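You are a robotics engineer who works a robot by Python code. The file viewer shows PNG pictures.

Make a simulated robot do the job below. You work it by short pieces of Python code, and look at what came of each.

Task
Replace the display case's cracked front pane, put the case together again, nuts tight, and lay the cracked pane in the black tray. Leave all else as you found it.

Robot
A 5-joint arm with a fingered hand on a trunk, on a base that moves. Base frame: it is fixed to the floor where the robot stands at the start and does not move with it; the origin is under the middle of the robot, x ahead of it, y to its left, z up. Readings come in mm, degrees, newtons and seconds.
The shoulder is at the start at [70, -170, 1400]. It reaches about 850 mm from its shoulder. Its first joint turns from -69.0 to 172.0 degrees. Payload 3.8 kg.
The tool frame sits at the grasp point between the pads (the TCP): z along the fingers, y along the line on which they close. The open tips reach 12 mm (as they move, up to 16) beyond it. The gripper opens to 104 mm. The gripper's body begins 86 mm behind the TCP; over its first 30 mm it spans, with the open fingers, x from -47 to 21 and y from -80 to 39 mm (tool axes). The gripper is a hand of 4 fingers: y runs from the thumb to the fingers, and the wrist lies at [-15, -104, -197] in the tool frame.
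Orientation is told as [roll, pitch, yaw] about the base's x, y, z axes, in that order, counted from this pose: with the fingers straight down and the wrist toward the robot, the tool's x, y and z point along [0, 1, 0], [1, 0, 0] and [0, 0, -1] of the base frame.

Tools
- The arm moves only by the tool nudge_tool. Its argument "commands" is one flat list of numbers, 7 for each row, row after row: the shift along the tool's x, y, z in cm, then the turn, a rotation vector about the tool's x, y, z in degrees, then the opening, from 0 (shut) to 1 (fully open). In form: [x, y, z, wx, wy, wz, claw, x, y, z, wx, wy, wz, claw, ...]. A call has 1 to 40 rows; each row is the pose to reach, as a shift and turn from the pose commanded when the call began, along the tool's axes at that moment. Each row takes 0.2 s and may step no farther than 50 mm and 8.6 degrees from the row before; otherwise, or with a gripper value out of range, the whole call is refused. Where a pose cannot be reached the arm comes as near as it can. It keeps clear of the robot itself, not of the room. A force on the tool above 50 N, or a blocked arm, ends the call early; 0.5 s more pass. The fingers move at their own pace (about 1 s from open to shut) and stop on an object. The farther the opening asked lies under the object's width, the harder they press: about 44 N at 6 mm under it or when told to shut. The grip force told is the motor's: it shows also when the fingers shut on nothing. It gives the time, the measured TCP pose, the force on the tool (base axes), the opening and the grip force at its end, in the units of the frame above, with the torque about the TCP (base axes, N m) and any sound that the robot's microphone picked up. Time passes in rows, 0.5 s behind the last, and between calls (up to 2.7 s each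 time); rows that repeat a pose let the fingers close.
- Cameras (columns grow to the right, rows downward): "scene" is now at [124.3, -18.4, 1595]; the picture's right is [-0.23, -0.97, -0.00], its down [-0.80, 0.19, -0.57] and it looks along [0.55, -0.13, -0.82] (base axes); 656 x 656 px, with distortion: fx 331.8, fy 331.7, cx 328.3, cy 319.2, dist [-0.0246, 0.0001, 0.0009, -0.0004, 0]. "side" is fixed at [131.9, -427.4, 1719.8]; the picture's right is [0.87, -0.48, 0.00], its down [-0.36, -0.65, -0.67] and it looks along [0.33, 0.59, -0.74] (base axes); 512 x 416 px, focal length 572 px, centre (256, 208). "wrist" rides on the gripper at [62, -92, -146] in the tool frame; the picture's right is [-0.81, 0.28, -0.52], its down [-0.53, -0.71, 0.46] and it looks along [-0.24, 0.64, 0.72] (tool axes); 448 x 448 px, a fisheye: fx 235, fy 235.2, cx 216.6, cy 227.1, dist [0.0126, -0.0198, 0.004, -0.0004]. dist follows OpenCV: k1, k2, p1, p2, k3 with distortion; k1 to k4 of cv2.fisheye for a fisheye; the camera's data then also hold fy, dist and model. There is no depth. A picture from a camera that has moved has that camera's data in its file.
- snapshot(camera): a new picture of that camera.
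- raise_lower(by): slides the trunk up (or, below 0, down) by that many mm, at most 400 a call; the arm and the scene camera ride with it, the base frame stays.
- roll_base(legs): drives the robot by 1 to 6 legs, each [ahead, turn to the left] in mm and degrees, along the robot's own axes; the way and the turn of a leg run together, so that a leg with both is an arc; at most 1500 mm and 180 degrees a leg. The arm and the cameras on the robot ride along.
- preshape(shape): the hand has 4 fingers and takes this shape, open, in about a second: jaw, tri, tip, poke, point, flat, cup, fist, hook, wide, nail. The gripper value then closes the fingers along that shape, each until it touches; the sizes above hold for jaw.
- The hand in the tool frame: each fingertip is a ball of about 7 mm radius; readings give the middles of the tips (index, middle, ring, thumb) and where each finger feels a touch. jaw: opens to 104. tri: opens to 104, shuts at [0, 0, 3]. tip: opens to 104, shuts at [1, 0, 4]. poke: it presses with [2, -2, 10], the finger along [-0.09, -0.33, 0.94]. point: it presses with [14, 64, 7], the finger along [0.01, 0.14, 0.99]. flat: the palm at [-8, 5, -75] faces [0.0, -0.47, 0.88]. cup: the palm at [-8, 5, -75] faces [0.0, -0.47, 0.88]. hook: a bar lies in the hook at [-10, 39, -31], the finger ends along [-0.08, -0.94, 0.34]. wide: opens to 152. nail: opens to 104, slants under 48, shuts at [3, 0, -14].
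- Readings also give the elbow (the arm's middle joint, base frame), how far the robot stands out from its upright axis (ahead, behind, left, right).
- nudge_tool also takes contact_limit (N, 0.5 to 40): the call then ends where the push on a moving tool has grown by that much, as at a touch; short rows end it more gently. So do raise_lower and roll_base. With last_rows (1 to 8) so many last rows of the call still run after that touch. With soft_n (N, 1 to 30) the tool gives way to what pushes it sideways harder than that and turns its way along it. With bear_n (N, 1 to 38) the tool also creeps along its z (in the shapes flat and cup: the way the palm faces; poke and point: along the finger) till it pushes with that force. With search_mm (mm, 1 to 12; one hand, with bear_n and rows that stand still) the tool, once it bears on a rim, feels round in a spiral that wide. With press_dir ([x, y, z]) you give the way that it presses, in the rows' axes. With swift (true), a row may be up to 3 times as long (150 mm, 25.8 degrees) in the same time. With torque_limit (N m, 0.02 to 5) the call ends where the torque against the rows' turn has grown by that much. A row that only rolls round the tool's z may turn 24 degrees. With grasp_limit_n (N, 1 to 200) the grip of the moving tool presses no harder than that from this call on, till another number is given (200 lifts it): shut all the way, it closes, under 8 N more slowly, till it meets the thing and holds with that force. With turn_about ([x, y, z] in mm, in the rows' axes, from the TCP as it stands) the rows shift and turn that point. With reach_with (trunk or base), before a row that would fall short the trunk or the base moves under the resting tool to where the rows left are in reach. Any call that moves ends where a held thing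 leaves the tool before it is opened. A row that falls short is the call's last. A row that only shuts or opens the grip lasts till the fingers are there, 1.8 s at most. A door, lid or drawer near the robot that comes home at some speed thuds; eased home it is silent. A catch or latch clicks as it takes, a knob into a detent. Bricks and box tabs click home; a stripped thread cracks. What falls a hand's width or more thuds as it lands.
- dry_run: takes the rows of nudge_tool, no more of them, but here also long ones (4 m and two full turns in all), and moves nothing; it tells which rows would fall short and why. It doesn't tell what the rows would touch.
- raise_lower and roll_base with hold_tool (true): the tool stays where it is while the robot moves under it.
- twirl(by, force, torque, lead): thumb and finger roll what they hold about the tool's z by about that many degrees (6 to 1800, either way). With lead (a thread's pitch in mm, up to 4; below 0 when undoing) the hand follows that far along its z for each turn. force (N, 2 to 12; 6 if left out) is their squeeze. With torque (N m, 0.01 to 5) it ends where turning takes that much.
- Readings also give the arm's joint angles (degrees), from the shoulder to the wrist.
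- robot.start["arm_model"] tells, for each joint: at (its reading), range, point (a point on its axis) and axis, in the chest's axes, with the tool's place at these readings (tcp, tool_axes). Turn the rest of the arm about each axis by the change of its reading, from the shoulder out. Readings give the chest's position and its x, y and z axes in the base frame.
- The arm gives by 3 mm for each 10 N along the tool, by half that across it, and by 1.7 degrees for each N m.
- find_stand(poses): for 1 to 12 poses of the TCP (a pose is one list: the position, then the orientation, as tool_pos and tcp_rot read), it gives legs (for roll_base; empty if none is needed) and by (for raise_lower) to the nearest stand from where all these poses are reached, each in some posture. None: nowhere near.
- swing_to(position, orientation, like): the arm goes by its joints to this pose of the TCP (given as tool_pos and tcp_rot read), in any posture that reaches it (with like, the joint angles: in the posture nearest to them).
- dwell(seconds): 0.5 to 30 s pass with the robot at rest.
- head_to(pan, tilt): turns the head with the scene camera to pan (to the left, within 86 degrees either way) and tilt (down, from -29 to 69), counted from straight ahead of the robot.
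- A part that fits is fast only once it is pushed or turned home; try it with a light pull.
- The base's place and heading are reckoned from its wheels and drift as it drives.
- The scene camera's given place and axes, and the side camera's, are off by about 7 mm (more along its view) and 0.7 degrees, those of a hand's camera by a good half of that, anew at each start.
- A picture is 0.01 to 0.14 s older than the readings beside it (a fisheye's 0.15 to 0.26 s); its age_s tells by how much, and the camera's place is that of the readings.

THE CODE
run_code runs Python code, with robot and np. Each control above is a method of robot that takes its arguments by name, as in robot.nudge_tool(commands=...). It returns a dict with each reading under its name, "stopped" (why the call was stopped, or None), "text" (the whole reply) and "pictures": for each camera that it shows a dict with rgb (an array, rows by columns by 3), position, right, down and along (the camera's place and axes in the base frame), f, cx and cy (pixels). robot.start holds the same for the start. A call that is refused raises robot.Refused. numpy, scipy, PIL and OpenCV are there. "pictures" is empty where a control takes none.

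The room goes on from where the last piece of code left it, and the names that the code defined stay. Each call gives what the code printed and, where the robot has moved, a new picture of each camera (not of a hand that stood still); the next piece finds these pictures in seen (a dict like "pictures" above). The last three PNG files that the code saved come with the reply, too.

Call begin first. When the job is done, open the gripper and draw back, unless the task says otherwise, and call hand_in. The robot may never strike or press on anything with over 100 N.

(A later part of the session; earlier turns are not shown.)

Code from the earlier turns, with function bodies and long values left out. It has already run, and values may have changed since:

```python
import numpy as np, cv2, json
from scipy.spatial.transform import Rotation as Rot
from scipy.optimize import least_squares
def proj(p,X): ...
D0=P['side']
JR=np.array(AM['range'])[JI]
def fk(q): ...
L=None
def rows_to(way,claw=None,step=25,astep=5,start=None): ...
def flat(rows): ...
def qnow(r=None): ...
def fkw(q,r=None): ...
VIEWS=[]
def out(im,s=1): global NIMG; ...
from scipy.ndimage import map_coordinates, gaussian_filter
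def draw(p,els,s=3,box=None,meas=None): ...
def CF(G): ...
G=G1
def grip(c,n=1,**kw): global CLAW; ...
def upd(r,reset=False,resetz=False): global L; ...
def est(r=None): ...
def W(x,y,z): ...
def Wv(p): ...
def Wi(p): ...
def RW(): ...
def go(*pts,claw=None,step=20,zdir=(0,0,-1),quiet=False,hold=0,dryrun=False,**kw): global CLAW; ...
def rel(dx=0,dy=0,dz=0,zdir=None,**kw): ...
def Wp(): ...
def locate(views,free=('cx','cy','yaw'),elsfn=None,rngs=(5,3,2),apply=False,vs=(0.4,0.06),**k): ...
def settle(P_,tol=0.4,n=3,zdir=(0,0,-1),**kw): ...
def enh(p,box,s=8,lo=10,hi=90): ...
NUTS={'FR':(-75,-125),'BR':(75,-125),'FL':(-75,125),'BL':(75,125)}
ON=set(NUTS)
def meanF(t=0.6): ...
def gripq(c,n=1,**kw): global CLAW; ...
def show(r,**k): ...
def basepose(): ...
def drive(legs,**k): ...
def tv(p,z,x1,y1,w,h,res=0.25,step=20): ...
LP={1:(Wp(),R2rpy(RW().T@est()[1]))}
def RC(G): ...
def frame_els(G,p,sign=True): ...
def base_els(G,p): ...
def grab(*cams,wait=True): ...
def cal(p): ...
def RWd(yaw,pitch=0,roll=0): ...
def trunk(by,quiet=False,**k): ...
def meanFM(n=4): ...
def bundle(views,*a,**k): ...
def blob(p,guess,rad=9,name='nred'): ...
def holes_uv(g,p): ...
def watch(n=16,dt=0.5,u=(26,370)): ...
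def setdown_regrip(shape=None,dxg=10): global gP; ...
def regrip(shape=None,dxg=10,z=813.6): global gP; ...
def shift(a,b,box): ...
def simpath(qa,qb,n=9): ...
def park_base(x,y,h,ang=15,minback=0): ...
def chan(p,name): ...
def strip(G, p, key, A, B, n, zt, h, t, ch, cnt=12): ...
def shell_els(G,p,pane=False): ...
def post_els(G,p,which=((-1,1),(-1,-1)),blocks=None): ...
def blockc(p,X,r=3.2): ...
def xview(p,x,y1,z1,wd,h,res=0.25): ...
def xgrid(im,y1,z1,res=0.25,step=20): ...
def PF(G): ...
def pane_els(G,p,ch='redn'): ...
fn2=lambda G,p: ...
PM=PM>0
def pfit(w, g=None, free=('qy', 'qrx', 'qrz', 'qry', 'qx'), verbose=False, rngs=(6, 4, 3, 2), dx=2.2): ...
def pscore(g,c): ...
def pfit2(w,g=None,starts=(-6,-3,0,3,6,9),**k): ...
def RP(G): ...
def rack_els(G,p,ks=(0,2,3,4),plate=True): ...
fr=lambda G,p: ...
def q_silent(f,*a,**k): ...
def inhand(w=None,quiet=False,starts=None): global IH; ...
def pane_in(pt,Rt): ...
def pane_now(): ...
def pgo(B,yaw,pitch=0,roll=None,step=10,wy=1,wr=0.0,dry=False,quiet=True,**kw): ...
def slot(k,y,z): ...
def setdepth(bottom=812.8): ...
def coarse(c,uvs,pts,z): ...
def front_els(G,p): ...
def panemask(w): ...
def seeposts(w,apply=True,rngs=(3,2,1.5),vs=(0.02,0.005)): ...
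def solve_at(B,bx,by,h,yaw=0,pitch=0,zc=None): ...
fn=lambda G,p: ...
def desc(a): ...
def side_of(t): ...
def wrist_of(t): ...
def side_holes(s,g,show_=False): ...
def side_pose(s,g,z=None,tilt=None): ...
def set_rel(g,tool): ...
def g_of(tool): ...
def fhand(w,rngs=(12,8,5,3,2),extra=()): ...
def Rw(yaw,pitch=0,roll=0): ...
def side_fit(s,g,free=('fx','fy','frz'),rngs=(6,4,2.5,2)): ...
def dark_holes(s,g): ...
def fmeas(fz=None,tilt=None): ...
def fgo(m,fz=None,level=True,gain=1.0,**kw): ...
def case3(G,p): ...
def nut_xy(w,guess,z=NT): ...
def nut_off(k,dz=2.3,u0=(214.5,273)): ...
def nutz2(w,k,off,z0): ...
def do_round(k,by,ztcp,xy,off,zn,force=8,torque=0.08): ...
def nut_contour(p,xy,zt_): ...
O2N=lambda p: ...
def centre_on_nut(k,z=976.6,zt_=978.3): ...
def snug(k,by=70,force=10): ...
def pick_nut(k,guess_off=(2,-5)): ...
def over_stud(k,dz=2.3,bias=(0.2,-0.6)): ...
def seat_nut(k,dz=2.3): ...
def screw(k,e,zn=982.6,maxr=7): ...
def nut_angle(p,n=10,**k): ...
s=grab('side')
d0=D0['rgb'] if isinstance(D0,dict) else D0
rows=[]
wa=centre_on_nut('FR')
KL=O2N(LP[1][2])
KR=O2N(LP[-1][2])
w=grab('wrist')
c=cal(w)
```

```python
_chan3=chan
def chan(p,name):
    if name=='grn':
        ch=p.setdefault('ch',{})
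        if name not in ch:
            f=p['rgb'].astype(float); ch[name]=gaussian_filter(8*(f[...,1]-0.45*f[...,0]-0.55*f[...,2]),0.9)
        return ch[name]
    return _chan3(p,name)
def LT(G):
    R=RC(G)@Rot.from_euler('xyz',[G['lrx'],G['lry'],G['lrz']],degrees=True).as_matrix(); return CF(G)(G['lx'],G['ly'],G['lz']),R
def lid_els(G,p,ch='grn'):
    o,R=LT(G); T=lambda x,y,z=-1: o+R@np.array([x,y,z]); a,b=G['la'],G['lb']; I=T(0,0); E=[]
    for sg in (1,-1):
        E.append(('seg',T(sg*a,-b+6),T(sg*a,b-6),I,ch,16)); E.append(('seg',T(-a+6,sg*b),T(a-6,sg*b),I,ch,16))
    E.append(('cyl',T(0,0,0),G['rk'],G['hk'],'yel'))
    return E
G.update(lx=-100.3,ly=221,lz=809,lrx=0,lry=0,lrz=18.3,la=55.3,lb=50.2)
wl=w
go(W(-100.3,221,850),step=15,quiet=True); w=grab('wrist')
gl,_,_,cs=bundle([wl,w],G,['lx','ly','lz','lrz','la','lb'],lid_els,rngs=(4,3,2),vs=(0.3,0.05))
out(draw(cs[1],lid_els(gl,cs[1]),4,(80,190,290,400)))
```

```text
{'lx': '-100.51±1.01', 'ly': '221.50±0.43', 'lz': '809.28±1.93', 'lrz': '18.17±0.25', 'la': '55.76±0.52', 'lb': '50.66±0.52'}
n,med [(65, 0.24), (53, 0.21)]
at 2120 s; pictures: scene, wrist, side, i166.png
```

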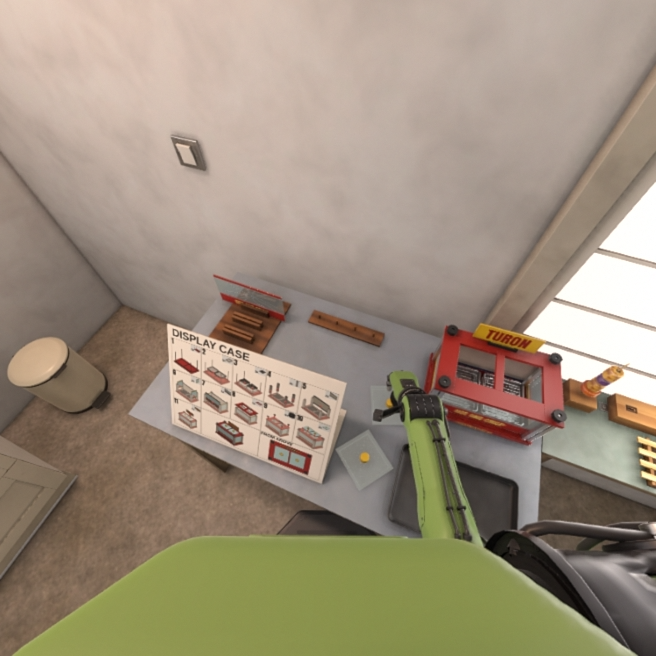

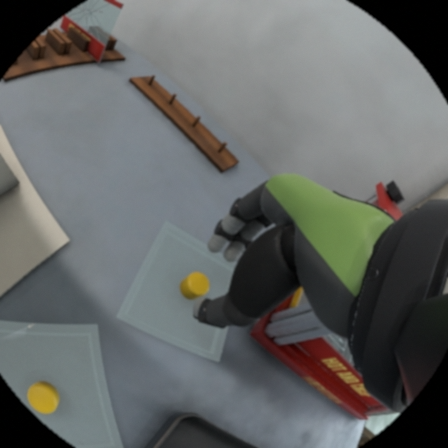

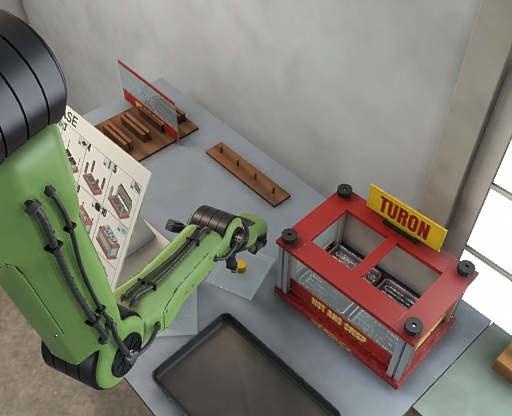

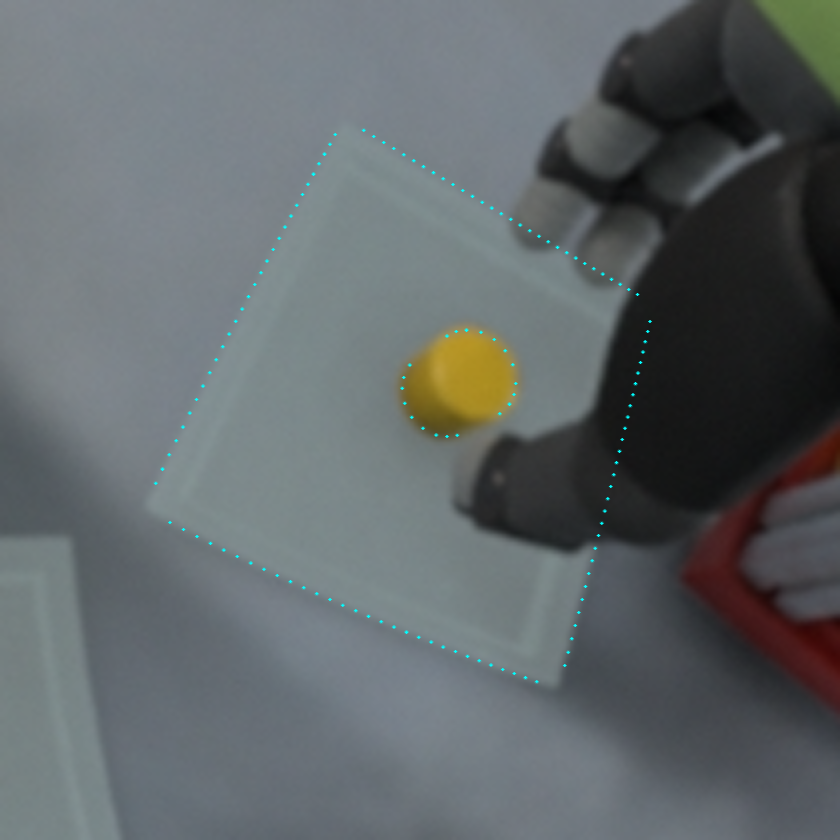

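```python
for k in ('la','lb'): G[k]=gl[k]
LK=['lx','ly','lz','lrx','lry','lrz']; LH={}
def lid_rel(g,tool):
    o,R=LT(g); pt,Rt=tool; LH['o']=Rt.T@(o-pt); LH['R']=Rt.T@R
def lid_of(tool):
    pt,Rt=tool; o=Wi(pt+Rt@LH['o']); e=Rot.from_matrix(RW().T@Rt@LH['R']).as_euler('xyz',degrees=True)
    g=dict(G); g.update(lx=o[0],ly=o[1],lz=o[2],lrx=e[0],lry=e[1],lrz=e[2]); return g
LM=PM.copy(); _m=np.zeros((448,448),np.uint8); cv2.fillPoly(_m,[np.array([[203,238],[230,235],[235,275],[220,268],[205,262]])],1); cv2.circle(_m,(206,298),12,1,-1); LM=LM|(_m>0)
def lhand(w,rngs=(6,4,3,2),ch='grn'):
    w['mask']=LM
    g,_,_,cs=bundle([w],lid_of(w['tool']),LK,lambda G,p:lid_els(G,p,ch),rngs=rngs,vs=(0.02,0.005),verbose=False,gprior=dict(lx=1.5,ly=1.5,lz=0.7,lrx=4,lry=4,lrz=10))
    lid_rel(g,w['tool']); A=RWd(0).T@RW(); e=Rot.from_matrix(A.T@LH['R']).as_euler('xyz',degrees=True)
    print('  lid',np.array([g[k] for k in LK]).round(2),'| in hand',(A.T@LH['o']).round(1),e.round(1),'w',L['width'],L['grasp_force']); return g,cs
def grab_lid(gl):
    go(W(gl['lx'],gl['ly'],822.5),step=5,contact_limit=3.5,quiet=True); assert not L['stopped']
    settle(W(gl['lx'],gl['ly'],822.5),tol=0.6,n=2,contact_limit=3.5)
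    w=grab('wrist'); lid_rel(gl,w['tool']); lhand(w)
    gripq(0.27); grip(0.0,n=2,grasp_limit_n=10); print(L['fingertips'],L.get('touch'))
    w=grab('wrist'); lhand(w)
    rel(dz=25,step=6,contact_limit=4,quiet=True)
    w=grab('wrist'); return lhand(w)
g,cs=grab_lid(gl)
upd(robot.dwell(seconds=2)); g,cs=lhand(grab('wrist'))
out(draw(cs[0],lid_els(g,cs[0]),4,(80,170,290,380)))
```

```text
at [-98.9 221.2 823.6] [-0.2 -0.2 17.2]
  lid [-100.25  221.34  809.47   -0.76   -0.7    17.92] | in hand [ -1.1   0.3 -14.1] [-0.6 -0.5  0.7] w 42.9 0.1
t 2125.8 W [-99.6 220.9 823.2] rot [-0.2 -0.2 17.2] F [-1.4 -0.4  0.6] M [-0.03  0.02 -0.01] w 15.0 g 5.1 q [-1.4, 1.3, 71.9, -33.3, 1.8] zc 1482.0   {'mean force': [-0.11, -0.09, 0.0]}
[[9.4, 13.1, 3.8], [-9.4, 10.7, 4.3], [-24.5, -7.1, -55.9], [-0.1, -19.6, 3.1]] [[6.2, 6.9, 2.9], [-4.6, 5.6, 4.5], None, [0.3, -12.4, 3.2]]
  lid [-101.67  221.51  809.17   -1.74   -1.38   18.  ] | in hand [ -2.    0.9 -14.1] [-1.6 -1.1  0.8] w 15.3 6.6
  lid [-102.85  222.04  834.11   -1.37    0.42   18.72] | in hand [ -2.    0.9 -14.1] [-1.2  0.6  1.5] w 13.2 9.7
  lid [-103.    221.91  834.13   -0.23    0.11   18.55] | in hand [ -2.2   0.8 -14.1] [-0.1  0.3  1.3] w 13.6 10.0
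at 2131 s; pictures: scene, wrist, side, i167.png
```

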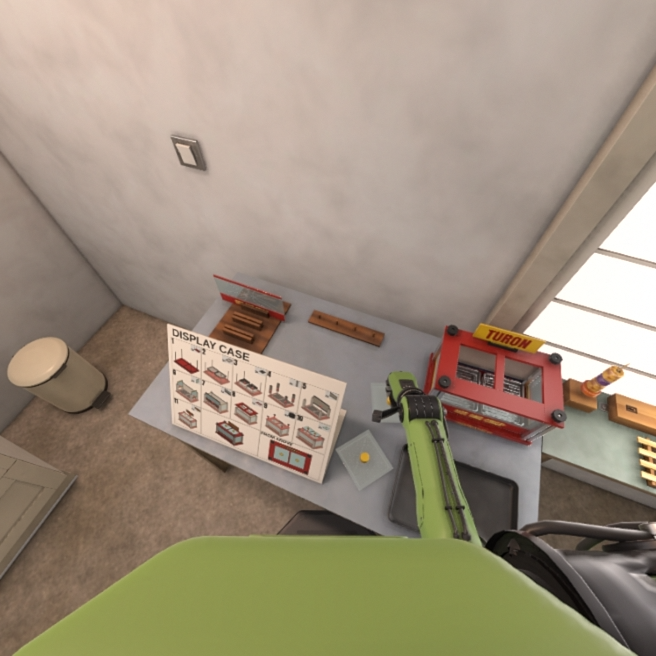

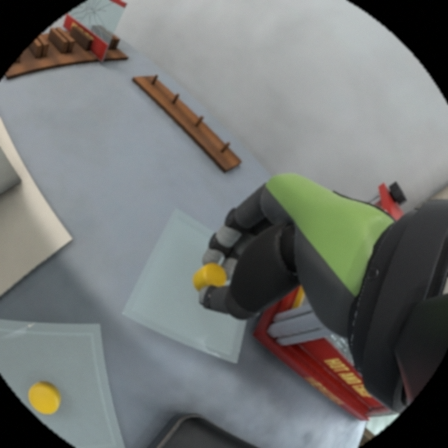

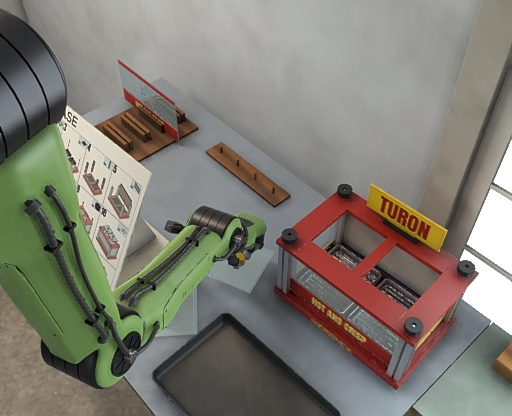

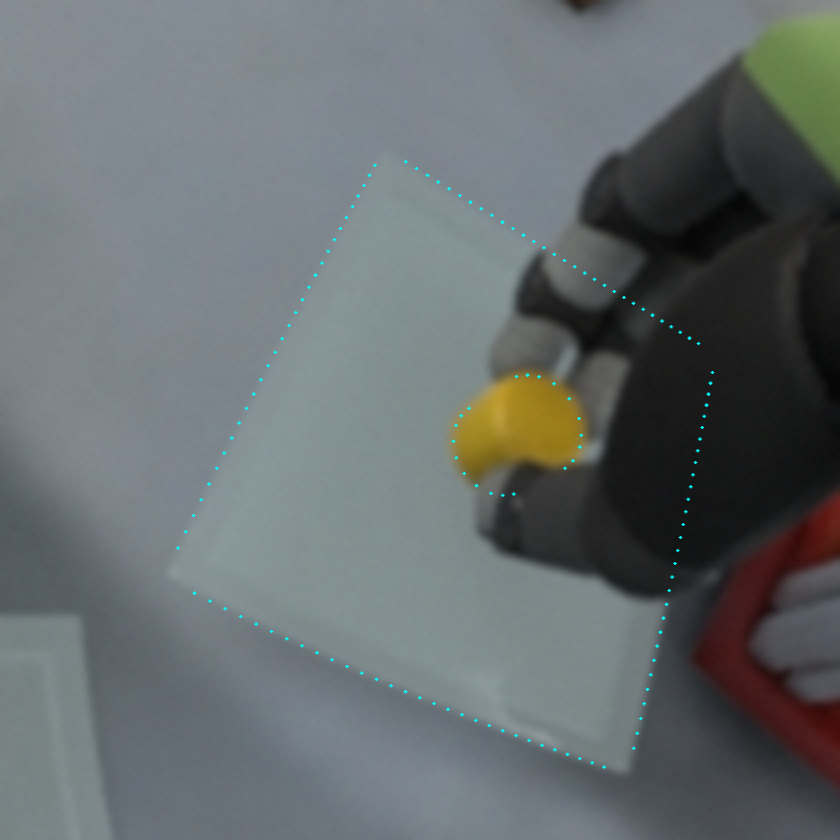

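```python
def lid_state(pt,Rt):
    g=lid_of((pt,Rt)); return np.array([g[k] for k in LK])
def best_heading(P):
    (bx,by),bh,zc=basepose(); ob=W(bx,by,zc)
    def f(v):
        Rb=RW()@Rot.from_euler('z',v[5],degrees=True).as_matrix(); p_,R_,_=fk(v[:5]); s_=lid_state(ob+Rb@p_,Rb@R_)
        return np.r_[s_[:3]-P,3*s_[3:]]
    o=least_squares(f,np.r_[qnow(),bh]); return o.x.round(1),round(np.abs(o.fun).max(),2)
def lgo(P,yaw=0,step=10,wr=0.7,quiet=True,**kw):
    pe,Re=est(); q=qnow(); p0,Rc,_=fkw(q); off=p0-pe; dR=Rc@Re.T; s0=lid_state(pe,Re); s1=np.r_[P,0,0,yaw]
    n=max(1,int(np.ceil(np.linalg.norm((s1-s0)[:3])/step-1e-6)),int(np.ceil(np.abs(s1-s0)[3:].max()/3))); way=[]
    for i in range(1,n+1):
        si=s0+(s1-s0)*i/n
        def f(v):
            p_,R_,_=fkw(v); return (lid_state(p_-off,dR.T@R_)-si)*[3,3,3,wr,2,2]
        o=least_squares(f,q,bounds=(JR[:,0]-1,JR[:,1]+1)); q=o.x
        if np.abs(o.fun[:3]).max()>2: raise Exception(f'no ik {o.fun}')
        way.append(fkw(q)[:2])
    return show(robot.nudge_tool(commands=flat(rows_to(way,step=45,astep=8,start=(p0,Rc))),**kw),quiet=quiet)
P=Wp(); go(W(P[0],P[1],1045),step=20,quiet=True); g,cs=lhand(grab('wrist'))
v,e=best_heading(np.array([0,54.5,970])); print(v,e)
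drive([[0,v[5]-basepose()[1]]])
go(W(-70,Wp()[1],1040),quiet=True); w=grab('wrist'); w['mask']=LM
G_,cs=locate([w],elsfn=case3,rngs=(5,3,2),apply=True)
print(best_heading(np.array([0,54.5,970])))
lgo([0,54.5,1000],step=15); w=grab('wrist'); c=cal(w); g=lid_of(w['tool'])
out(draw(c,lid_els(g,c),4,(60,150,330,420))); out(w['rgb'][150:420,60:330],4)
```

```text
lid [-103.07  221.67 1032.94    0.36    0.13   17.45] | in hand [ -2.4   1.1 -14. ] [0.6 0.6 1.3] w 13.6 9.6
[ 18.5  -1.1  79.6 -60.5  -2.5  -3.6] 0.0
t 2135.4 W [-142.2   38.4 1046.1] rot [ 0.1 -0.3 -6.6] F [-0.7  0.4 -1.4] M [ 0.01 -0.    0.  ] w 13.6 g 10.0 q [-3.2, 2.2, 119.9, -79.5, 3.7] zc 1482.0   
   base (array([-583.7,  235.2]), np.float64(-3.78), np.float64(1482.0))
{'cx': '569.93±0.52', 'cy': '-22.92±0.54', 'yaw': '16.15±0.11'}
n,med [(144, 0.3)]
shift in case frame [-1.25 -2.02] dyaw -0.22
(array([ 18.4,  -1.1,  79.7, -60.5,  -2.5,  -3.6]), np.float64(0.0))
at 2141 s; pictures: scene, wrist, side, i168.png, i169.png
```

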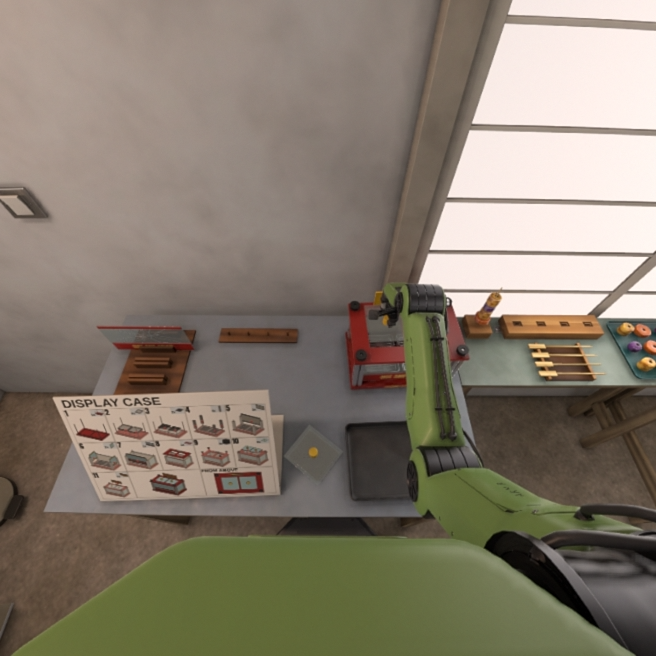

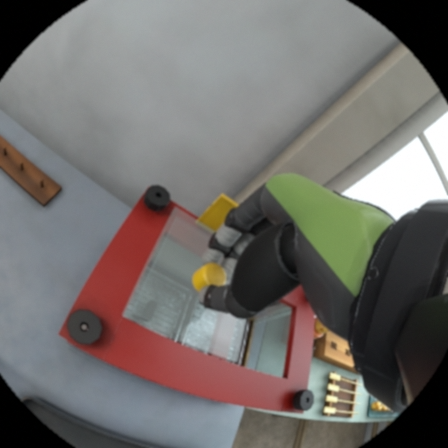

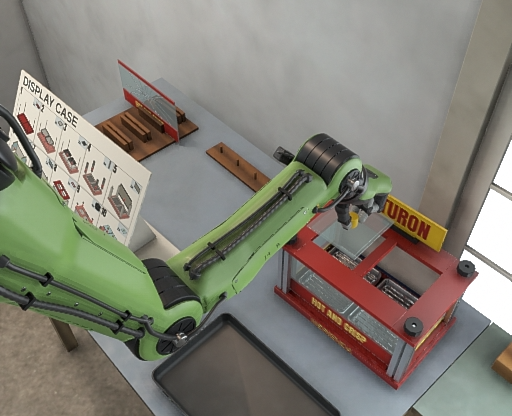

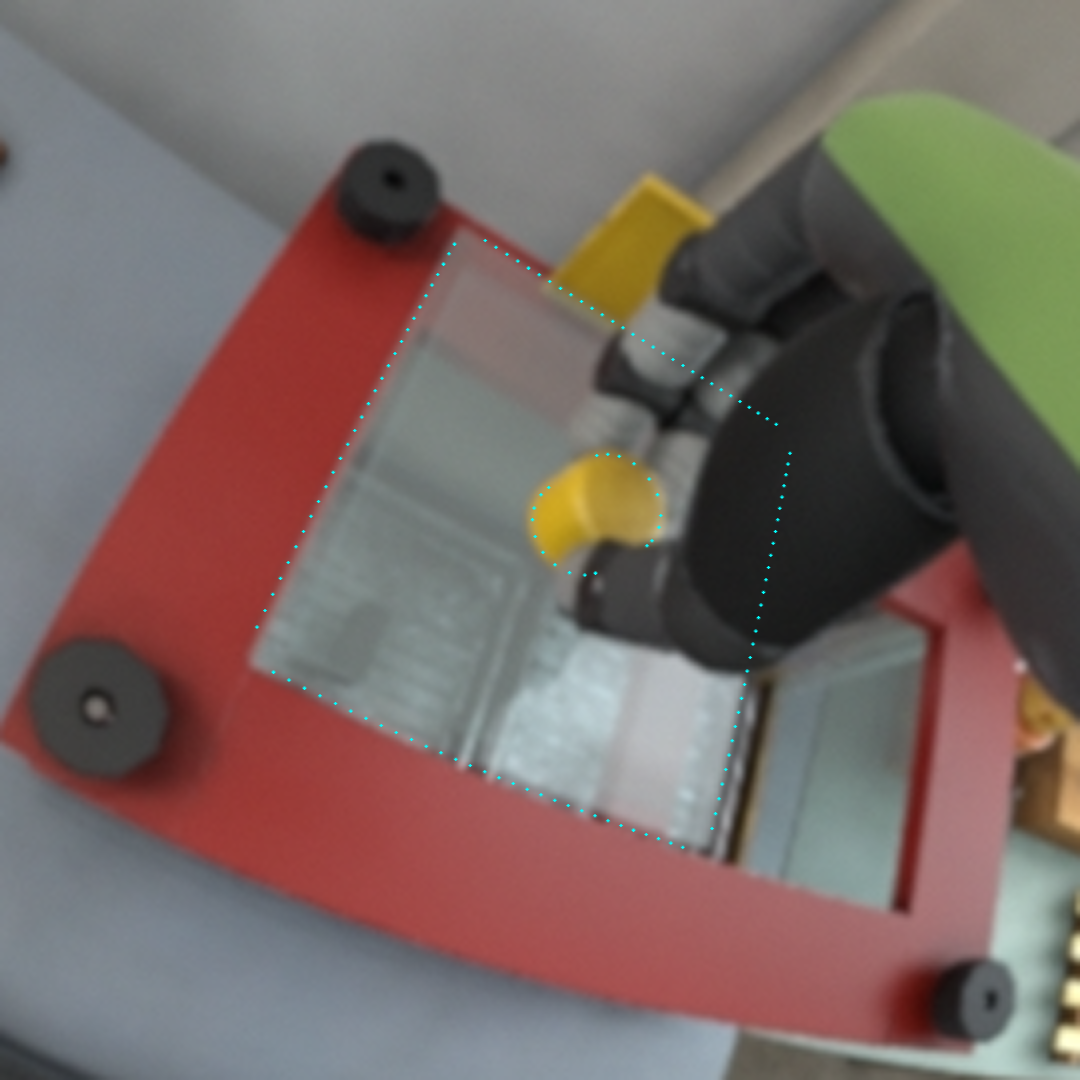

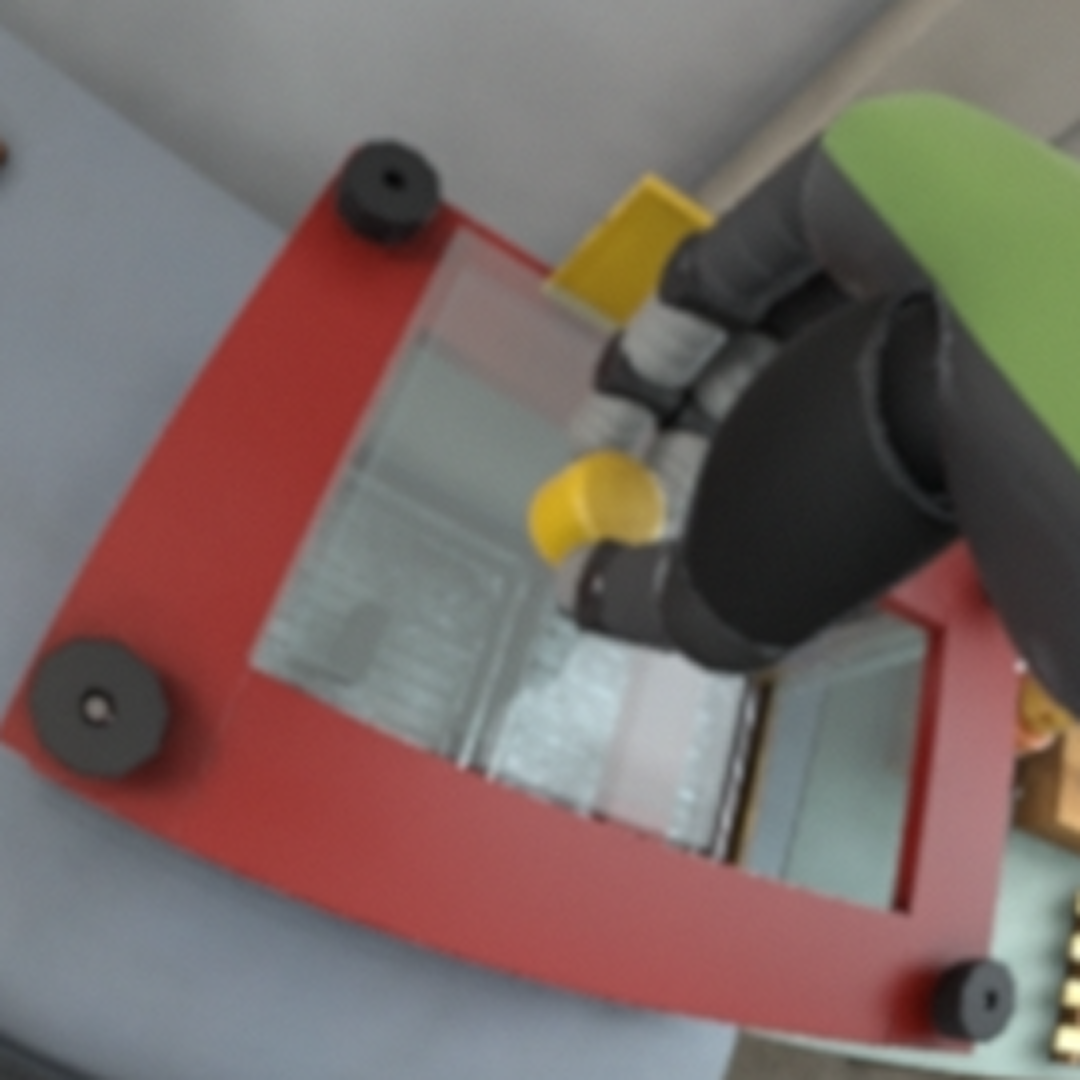

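```python
def case4(G,p):
    E=frame_els(G,p,False)[:3]+base_els(G,p)
    for k in ON: E.append(('cyl',CF(G)(*NUTS[k],G['zt']),G['rn'],G['hn'],'dark'))
    return E
olds=[v for v in VIEWS if v['cam']=='wrist' and 556<v['L']['time_s']<700 and v['L'].get('shape')=='tri']
print([(i,v['L']['time_s'],np.round(v['L']['tool_pos']).tolist(),v['L']['width']) for i,v in enumerate(olds)])
def lmeas(sy):
    w=grab('wrist'); g,cs=lhand(w,rngs=(4,3,2),ch='nred')
    v=dict(w); v['mask']=LM; v['memo']={}; v.pop('flags',None)
    G_,_,_,c2=bundle([v],G,['cx','cy','yaw'],case4,rngs=(3,2),vs=(0.02,0.005),verbose=False)
    o,R=LT(g); p=RC(G_).T@(o-CF(G_)(0,0,0)); e=np.array([p[0],p[1]-sy*54.5,g['lrz']-(G_['yaw']-G['yaw'])])
    print('  => lid err',e.round(2),'lz %.1f tilt %.1f %.1f'%(g['lz'],g['lrx'],g['lry']),'F',Wv(L['mean force']).round(1)); return e,g,cs[0],G_
lgo([0,54.5,979],step=8,contact_limit=3.5)
e,g,c,G_=lmeas(1)
out(draw(c,lid_els(g,c)+case4(G_,c),4,(40,150,330,420)))
```

```text
[(0, 583.8, [497.0, -88.0, 1041.0], 38.6), (1, 585.3, [576.0, -108.0, 1029.0], 38.6), (2, 586.7, [561.0, -21.0, 1032.0], 38.6), (3, 588.1, [576.0, 40.0, 1021.0], 38.6), (4, 595.2, [577.0, 40.0, 978.0], 13.5), (5, 599.4, [575.0, 42.0, 1012.0], 13.6), (6, 603.4, [427.0, 192.0, 1020.0], 13.2), (7, 610.5, [426.0, 192.0, 850.0], 13.3), (8, 616.8, [426.0, 195.0, 859.0], 37.5), (9, 622.9, [555.0, -113.0, 1029.0], 37.5), (10, 624.3, [605.0, -65.0, 1020.0], 37.5), (11, 642.5, [272.0, 149.0, 860.0], 14.6), (12, 647.1, [272.0, 152.0, 823.0], 14.9), (13, 657.6, [426.0, 481.0, 1121.0], 37.4), (14, 658.9, [450.0, 540.0, 1100.0], 37.4), (15, 660.4, [520.0, 487.0, 1100.0], 37.4), (16, 662.8, [394.0, 441.0, 1130.0], 37.4), (17, 669.4, [511.0, -99.0, 1049.0], 37.4), (18, 671.0, [588.0, -117.0, 1030.0], 37.4), (19,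 672.1, [566.0, -41.0, 1030.0], 37.4), (20, 673.4, [559.0, 30.0, 1030.0], 37.4), (21, 675.9, [666.0, -129.0, 1059.0], 37.4), (22, 680.8, [423.0, -121.0, 921.0], 37.4), (23, 682.3, [409.0, -31.0, 900.0], 37.4), (24, 686.6, [510.0, -96.0, 1052.0], 37.4), (25, 688.3, [559.0, -123.0, 999.0], 37.4), (26, 690.0, [537.0, -45.0, 1001.0], 37.4), (27, 691.7, [538.0, 27.0, 1010.0], 37.4), (28, 693.9, [587.0, -75.0, 1059.0], 37.4), (29, 696.6, [513.0, -63.0, 1009.0], 37.4), (30, 699.2, [578.0, -45.0, 1059.0], 37.4)]
  lid [  0.23  54.19 979.11  -0.3    0.35  -1.07] | in hand [ -2.    1.1 -13.9] [ 0.4  1.  -0. ] w 13.6 10.2
  => lid err [ 0.39  0.06 -1.15] lz 979.1 tilt -0.3 0.4 F [-0.  -0.  -0.9]
at 2142 s; pictures: scene, wrist, side, i170.png
```

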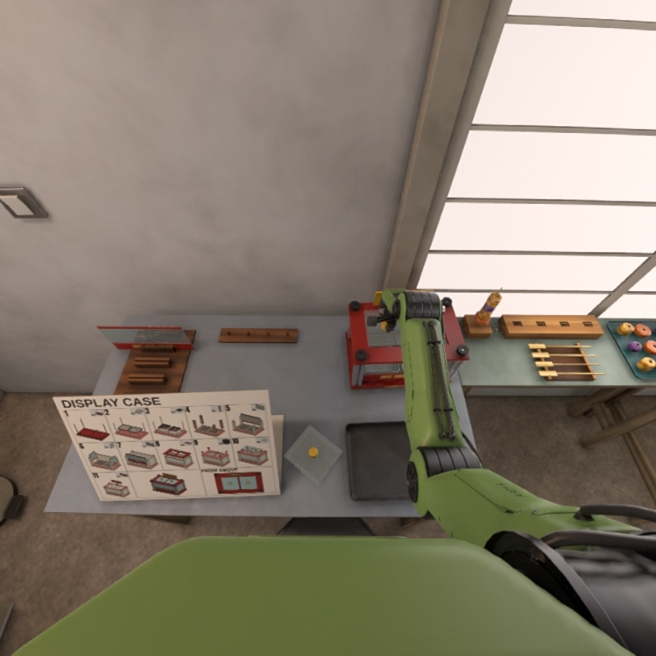

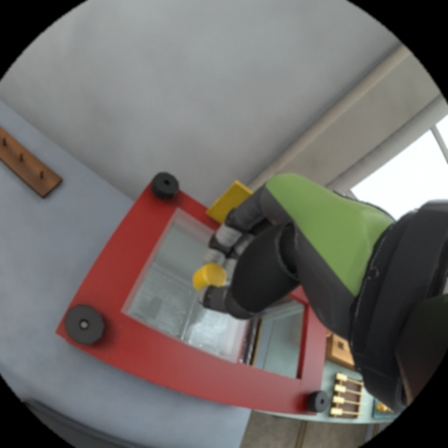

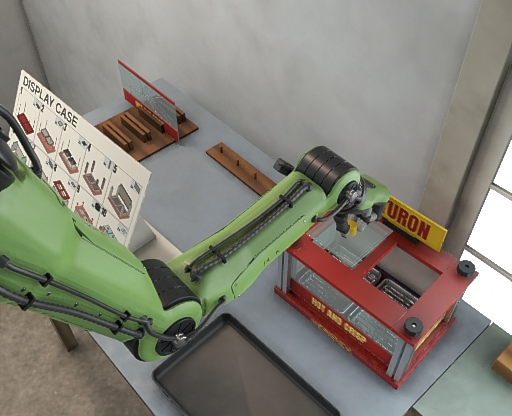

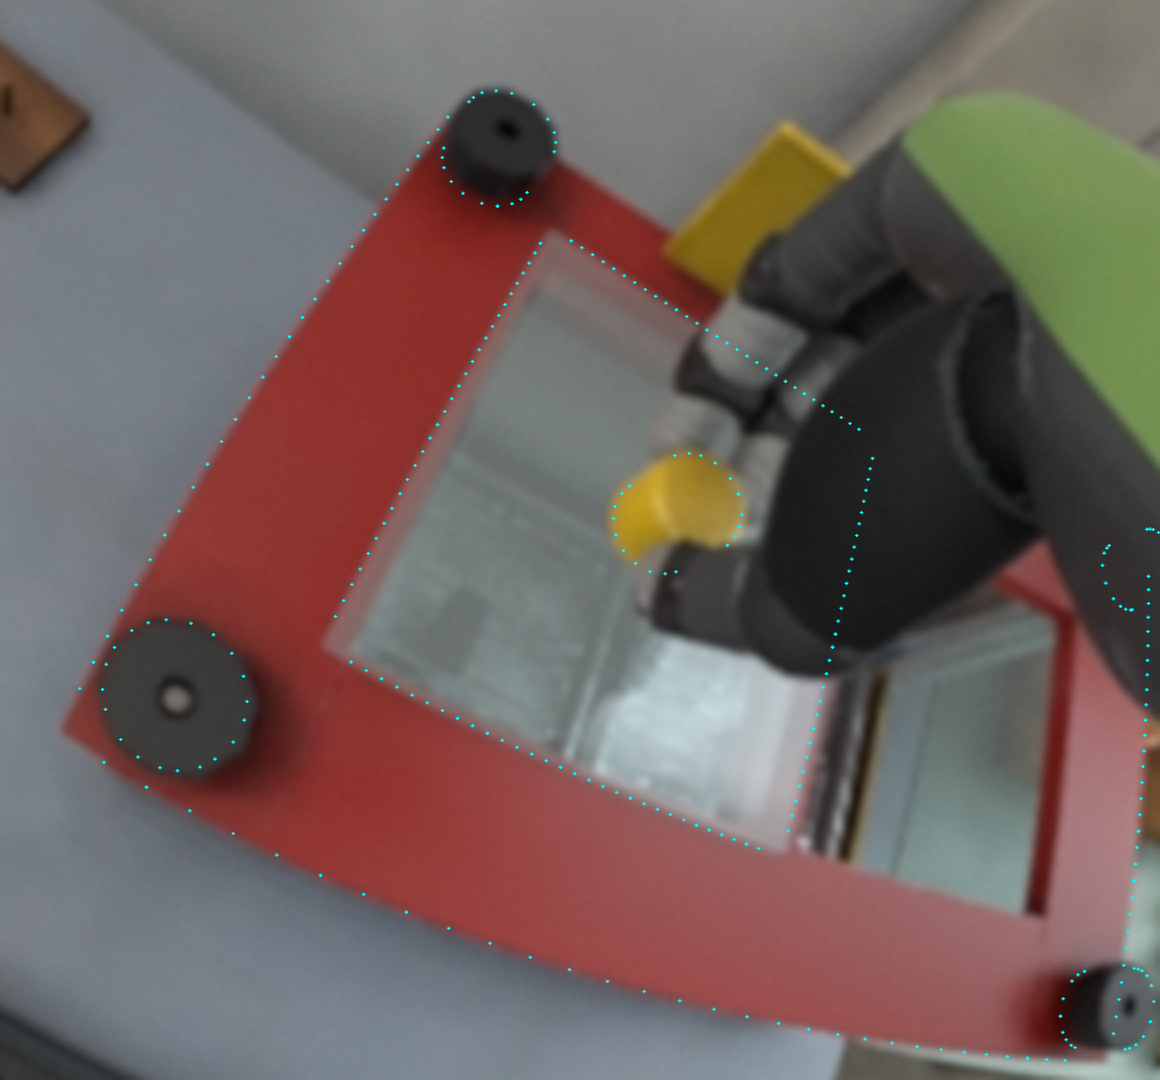

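```python
lgo([-0.1,54.3,975],step=8,contact_limit=3.5); e,g,c,G_=lmeas(1)
lgo([g['lx']-e[0],g['ly']-e[1],961],yaw=g['lrz']-e[2],step=1.5,contact_limit=2.8,quiet=False); e,g,c,G_=lmeas(1); print(Wp())
out(np.hstack([c['rgb'][170:400,60:300],olds[4]['rgb'][170:400,60:300]]),3.3)
```

```text
lid [ -0.32  54.74 975.95  -1.33  -0.2    0.38] | in hand [ -2.2   1.  -14. ] [-0.1  0.3  0.5] w 12.2 9.9
  => lid err [-0.14  0.11  0.29] lz 976.0 tilt -1.3 -0.2 F [ 0.1  0.1 -1.1]
t 2145.6 W [  2.3  53.4 982.2] rot [-1.2 -0.8 -0.3] F [ 3.2 -0.2 -0.3] M [-0.02 -0.03 -0.05] w 9.7 g 10.3 q [18.2, -1.0, 79.6, -60.0, -3.6] zc 1484.0 STOP: stopped in row 8: the force on the tool changed by as much a 
  lid [ -0.59  54.72 968.15   2.11  -0.23   0.21] | in hand [ -2.8   2.3 -14.1] [3.4 0.5 0.6] w 10.0 10.3
  => lid err [-0.1   0.14  0.24] lz 968.1 tilt 2.1 -0.2 F [ 2.1 -0.5 -0.8]
[  2.31  52.58 982.36]
at 2146 s; pictures: scene, wrist, side, i171.png
```

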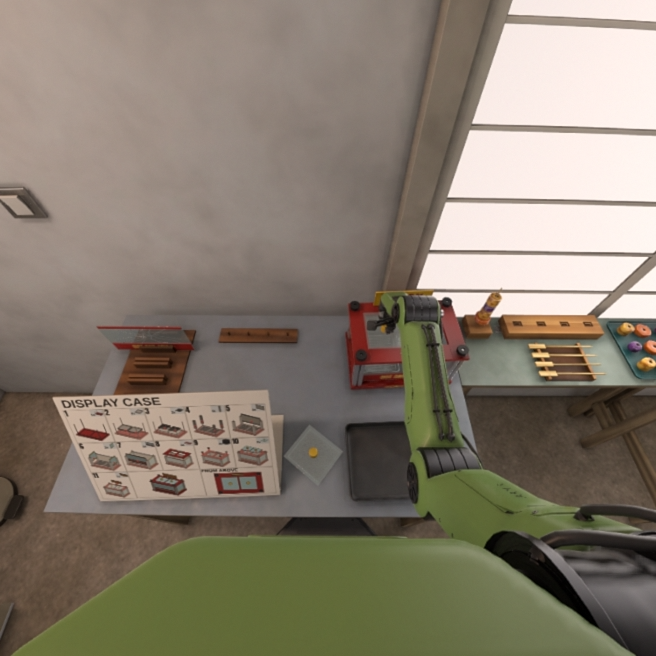

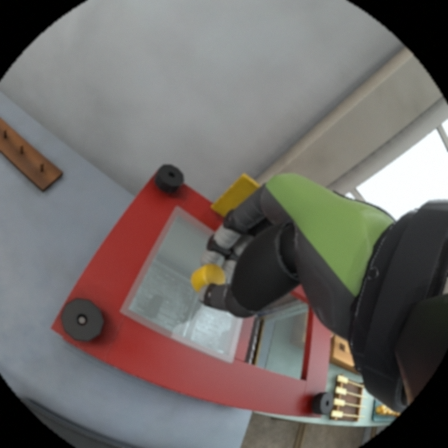

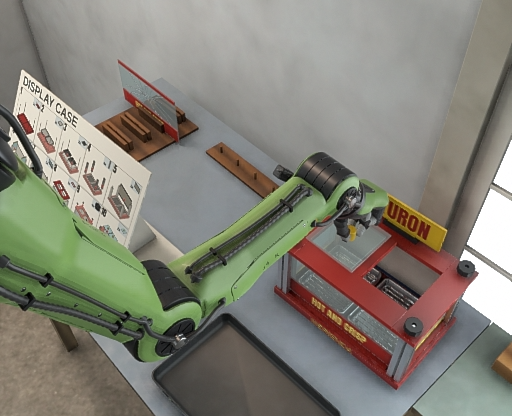

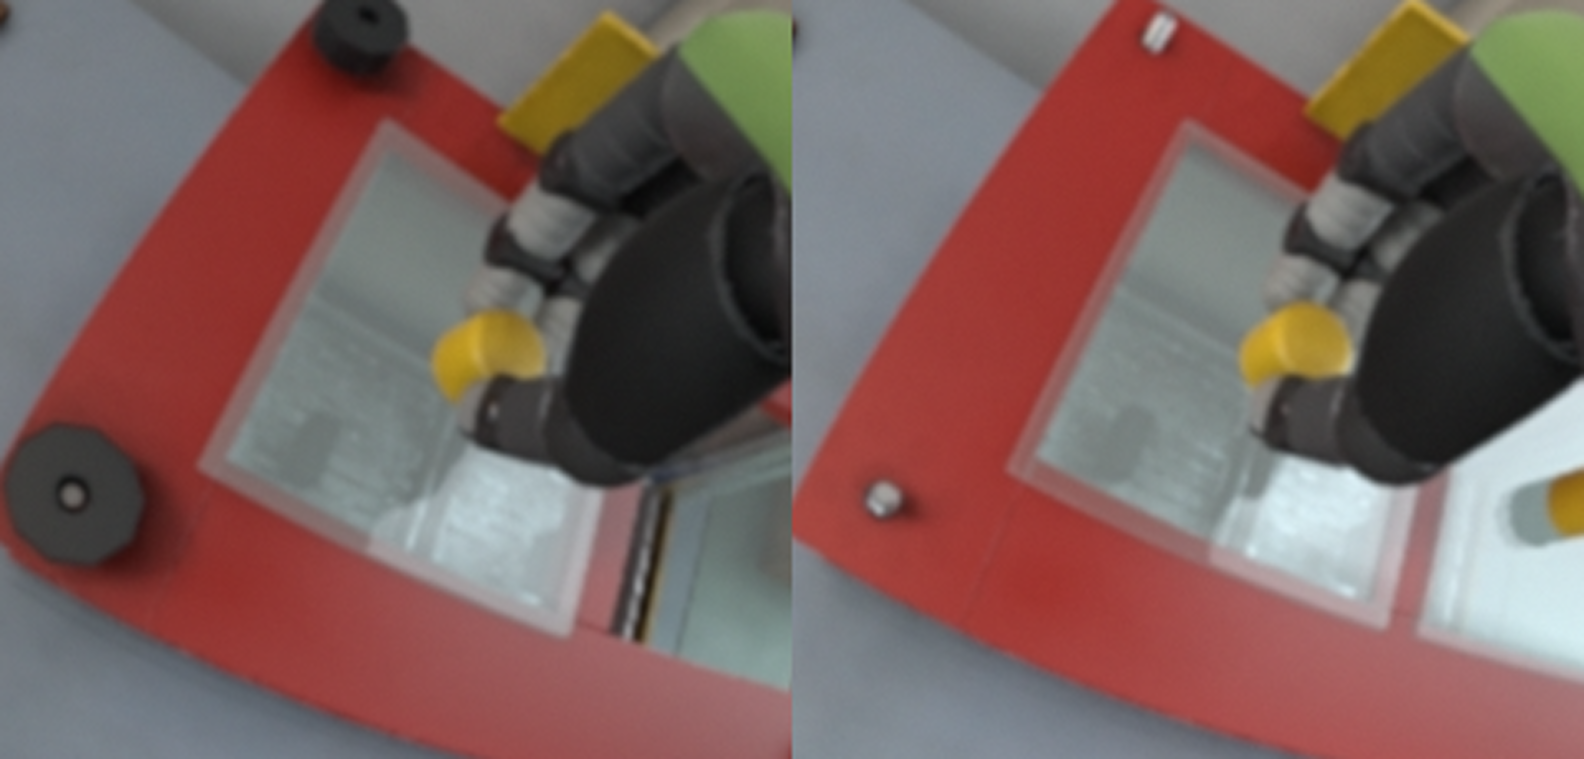

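```python
import inspect
print(meanF(), Wp(), L['width'])
e,g,c,G_=lmeas(1)
```

```text
[ 1.89  0.02 -1.12] [  2.31  52.58 982.36] 10.1
  lid [ -0.57  54.83 968.25   1.98  -0.15   0.21] | in hand [ -2.8   2.5 -14. ] [3.3 0.6 0.6] w 9.9 10.2
  => lid err [-0.16  0.17  0.2 ] lz 968.2 tilt 2.0 -0.1 F [ 1.5 -1.2 -0.8]
at 2147 s; pictures: scene, wrist, side
```

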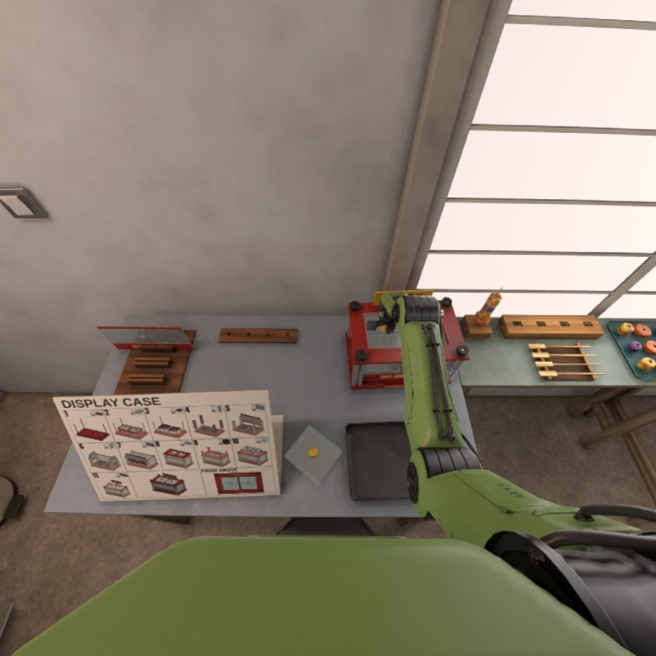

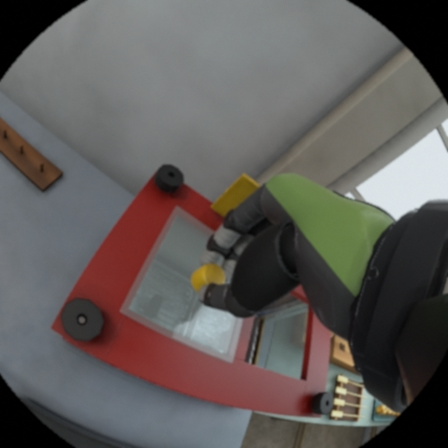

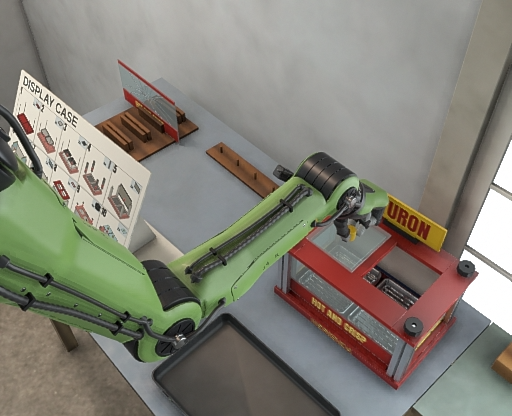

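```python
rel(dx=1.0,step=1,quiet=True); print(meanF(),Wp())
rel(dz=-3,step=1,contact_limit=2.8,quiet=True); print(L['stopped'],meanF(),Wp())
e,g,c,G_=lmeas(1)
w=grab('wrist'); out(w['rgb'][150:400,60:310],3)
```

```text
[-0.04 -2.45 -0.76] [  2.53  53.26 982.35]
None [-0.1  -2.36  0.99] [  3.14  52.92 980.01]
  lid [  0.13  55.16 966.37  -0.45  -0.95   0.11] | in hand [ -3.1   2.4 -14. ] [ 0.8 -0.1  0.4] w 9.5 9.5
  => lid err [0.21 0.77 0.1 ] lz 966.4 tilt -0.5 -1.0 F [ 0.4 -2.4  1.7]
at 2151 s; pictures: scene, wrist, side, i172.png
```

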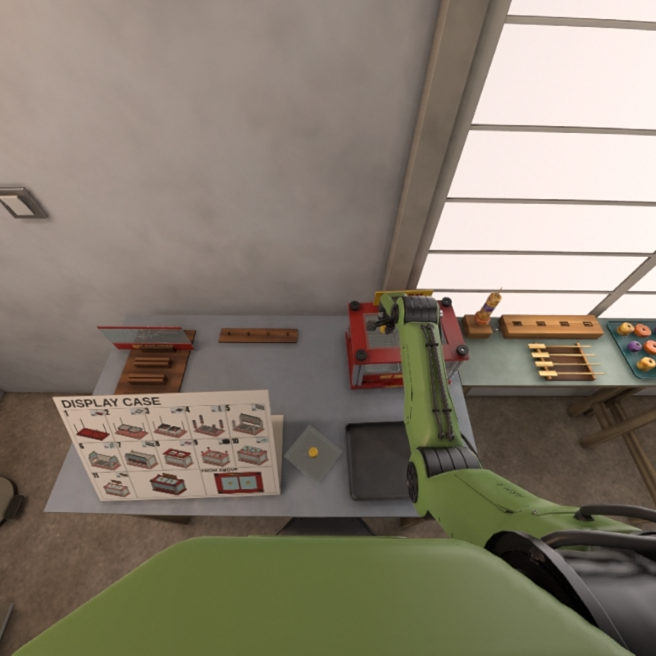

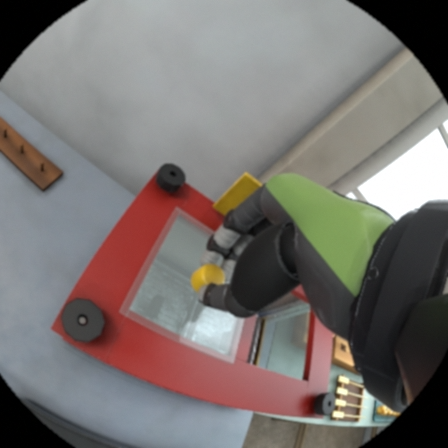

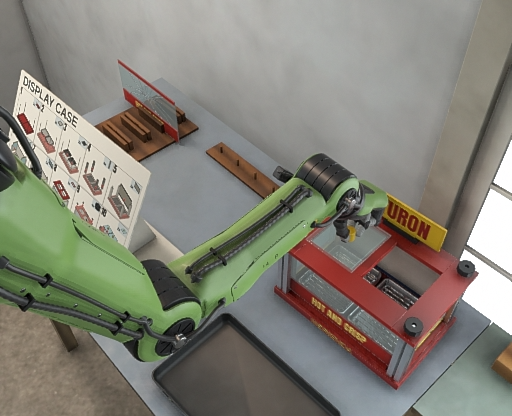

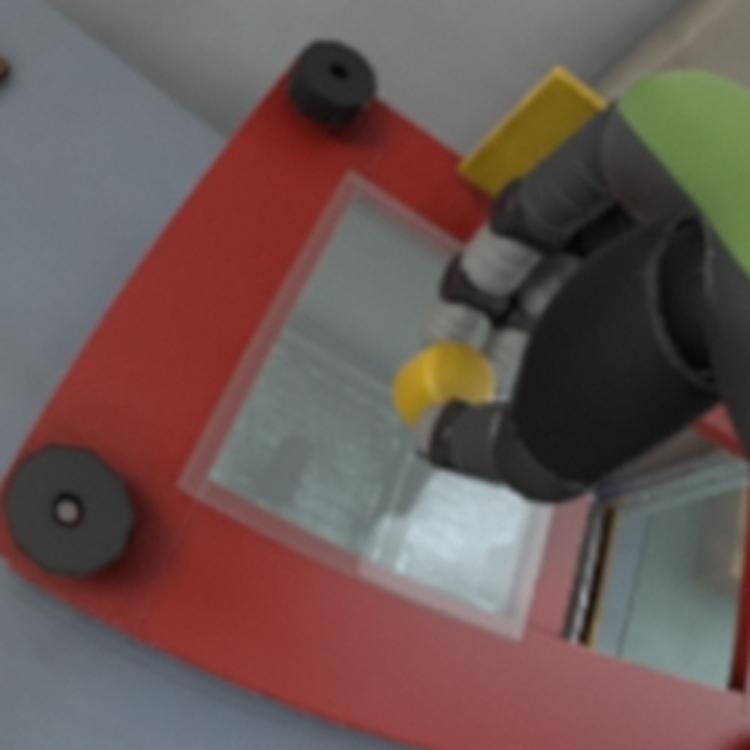

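```python
rel(dy=-1.0,step=1,quiet=True); print(meanF(),Wp())
gripq(0.25,n=2); gripq(0.42,n=2); print(meanF(),Wp(),L['width'])
w1=grab('wrist')
rel(dz=45,step=8,contact_limit=4,quiet=True); print(L['stopped'],Wp())
w2=grab('wrist'); out(w1['rgb'][150:400,60:310],3); out(w2['rgb'][150:400,60:310],3)
for w in (w1,w2):
    v=dict(w); v['mask']=LM; v['memo']={}
    g0=dict(G); g0.update(lx=0,ly=54.5,lz=966.3,lrx=0,lry=0,lrz=0)
    g,_,_,cs=bundle([v],g0,LK,lambda G,p:lid_els(G,p,'nred'),rngs=(4,3,2),vs=(0.02,0.005),verbose=False)
    print(np.array([g[k] for k in LK]).round(2))
```

```text
[ 0.08 -1.45  0.85] [  2.84  52.85 980.18]
[ 0.27  0.01 -0.09] [  2.69  54.22 979.74] 42.9
None [   2.41   53.13 1024.49]
[ -0.05  55.43 966.41  -0.69  -1.06   0.09]
[  0.67  54.71 966.79  -0.25  -0.76   0.12]
at 2159 s; pictures: scene, wrist, side, i173.png, i174.png
```

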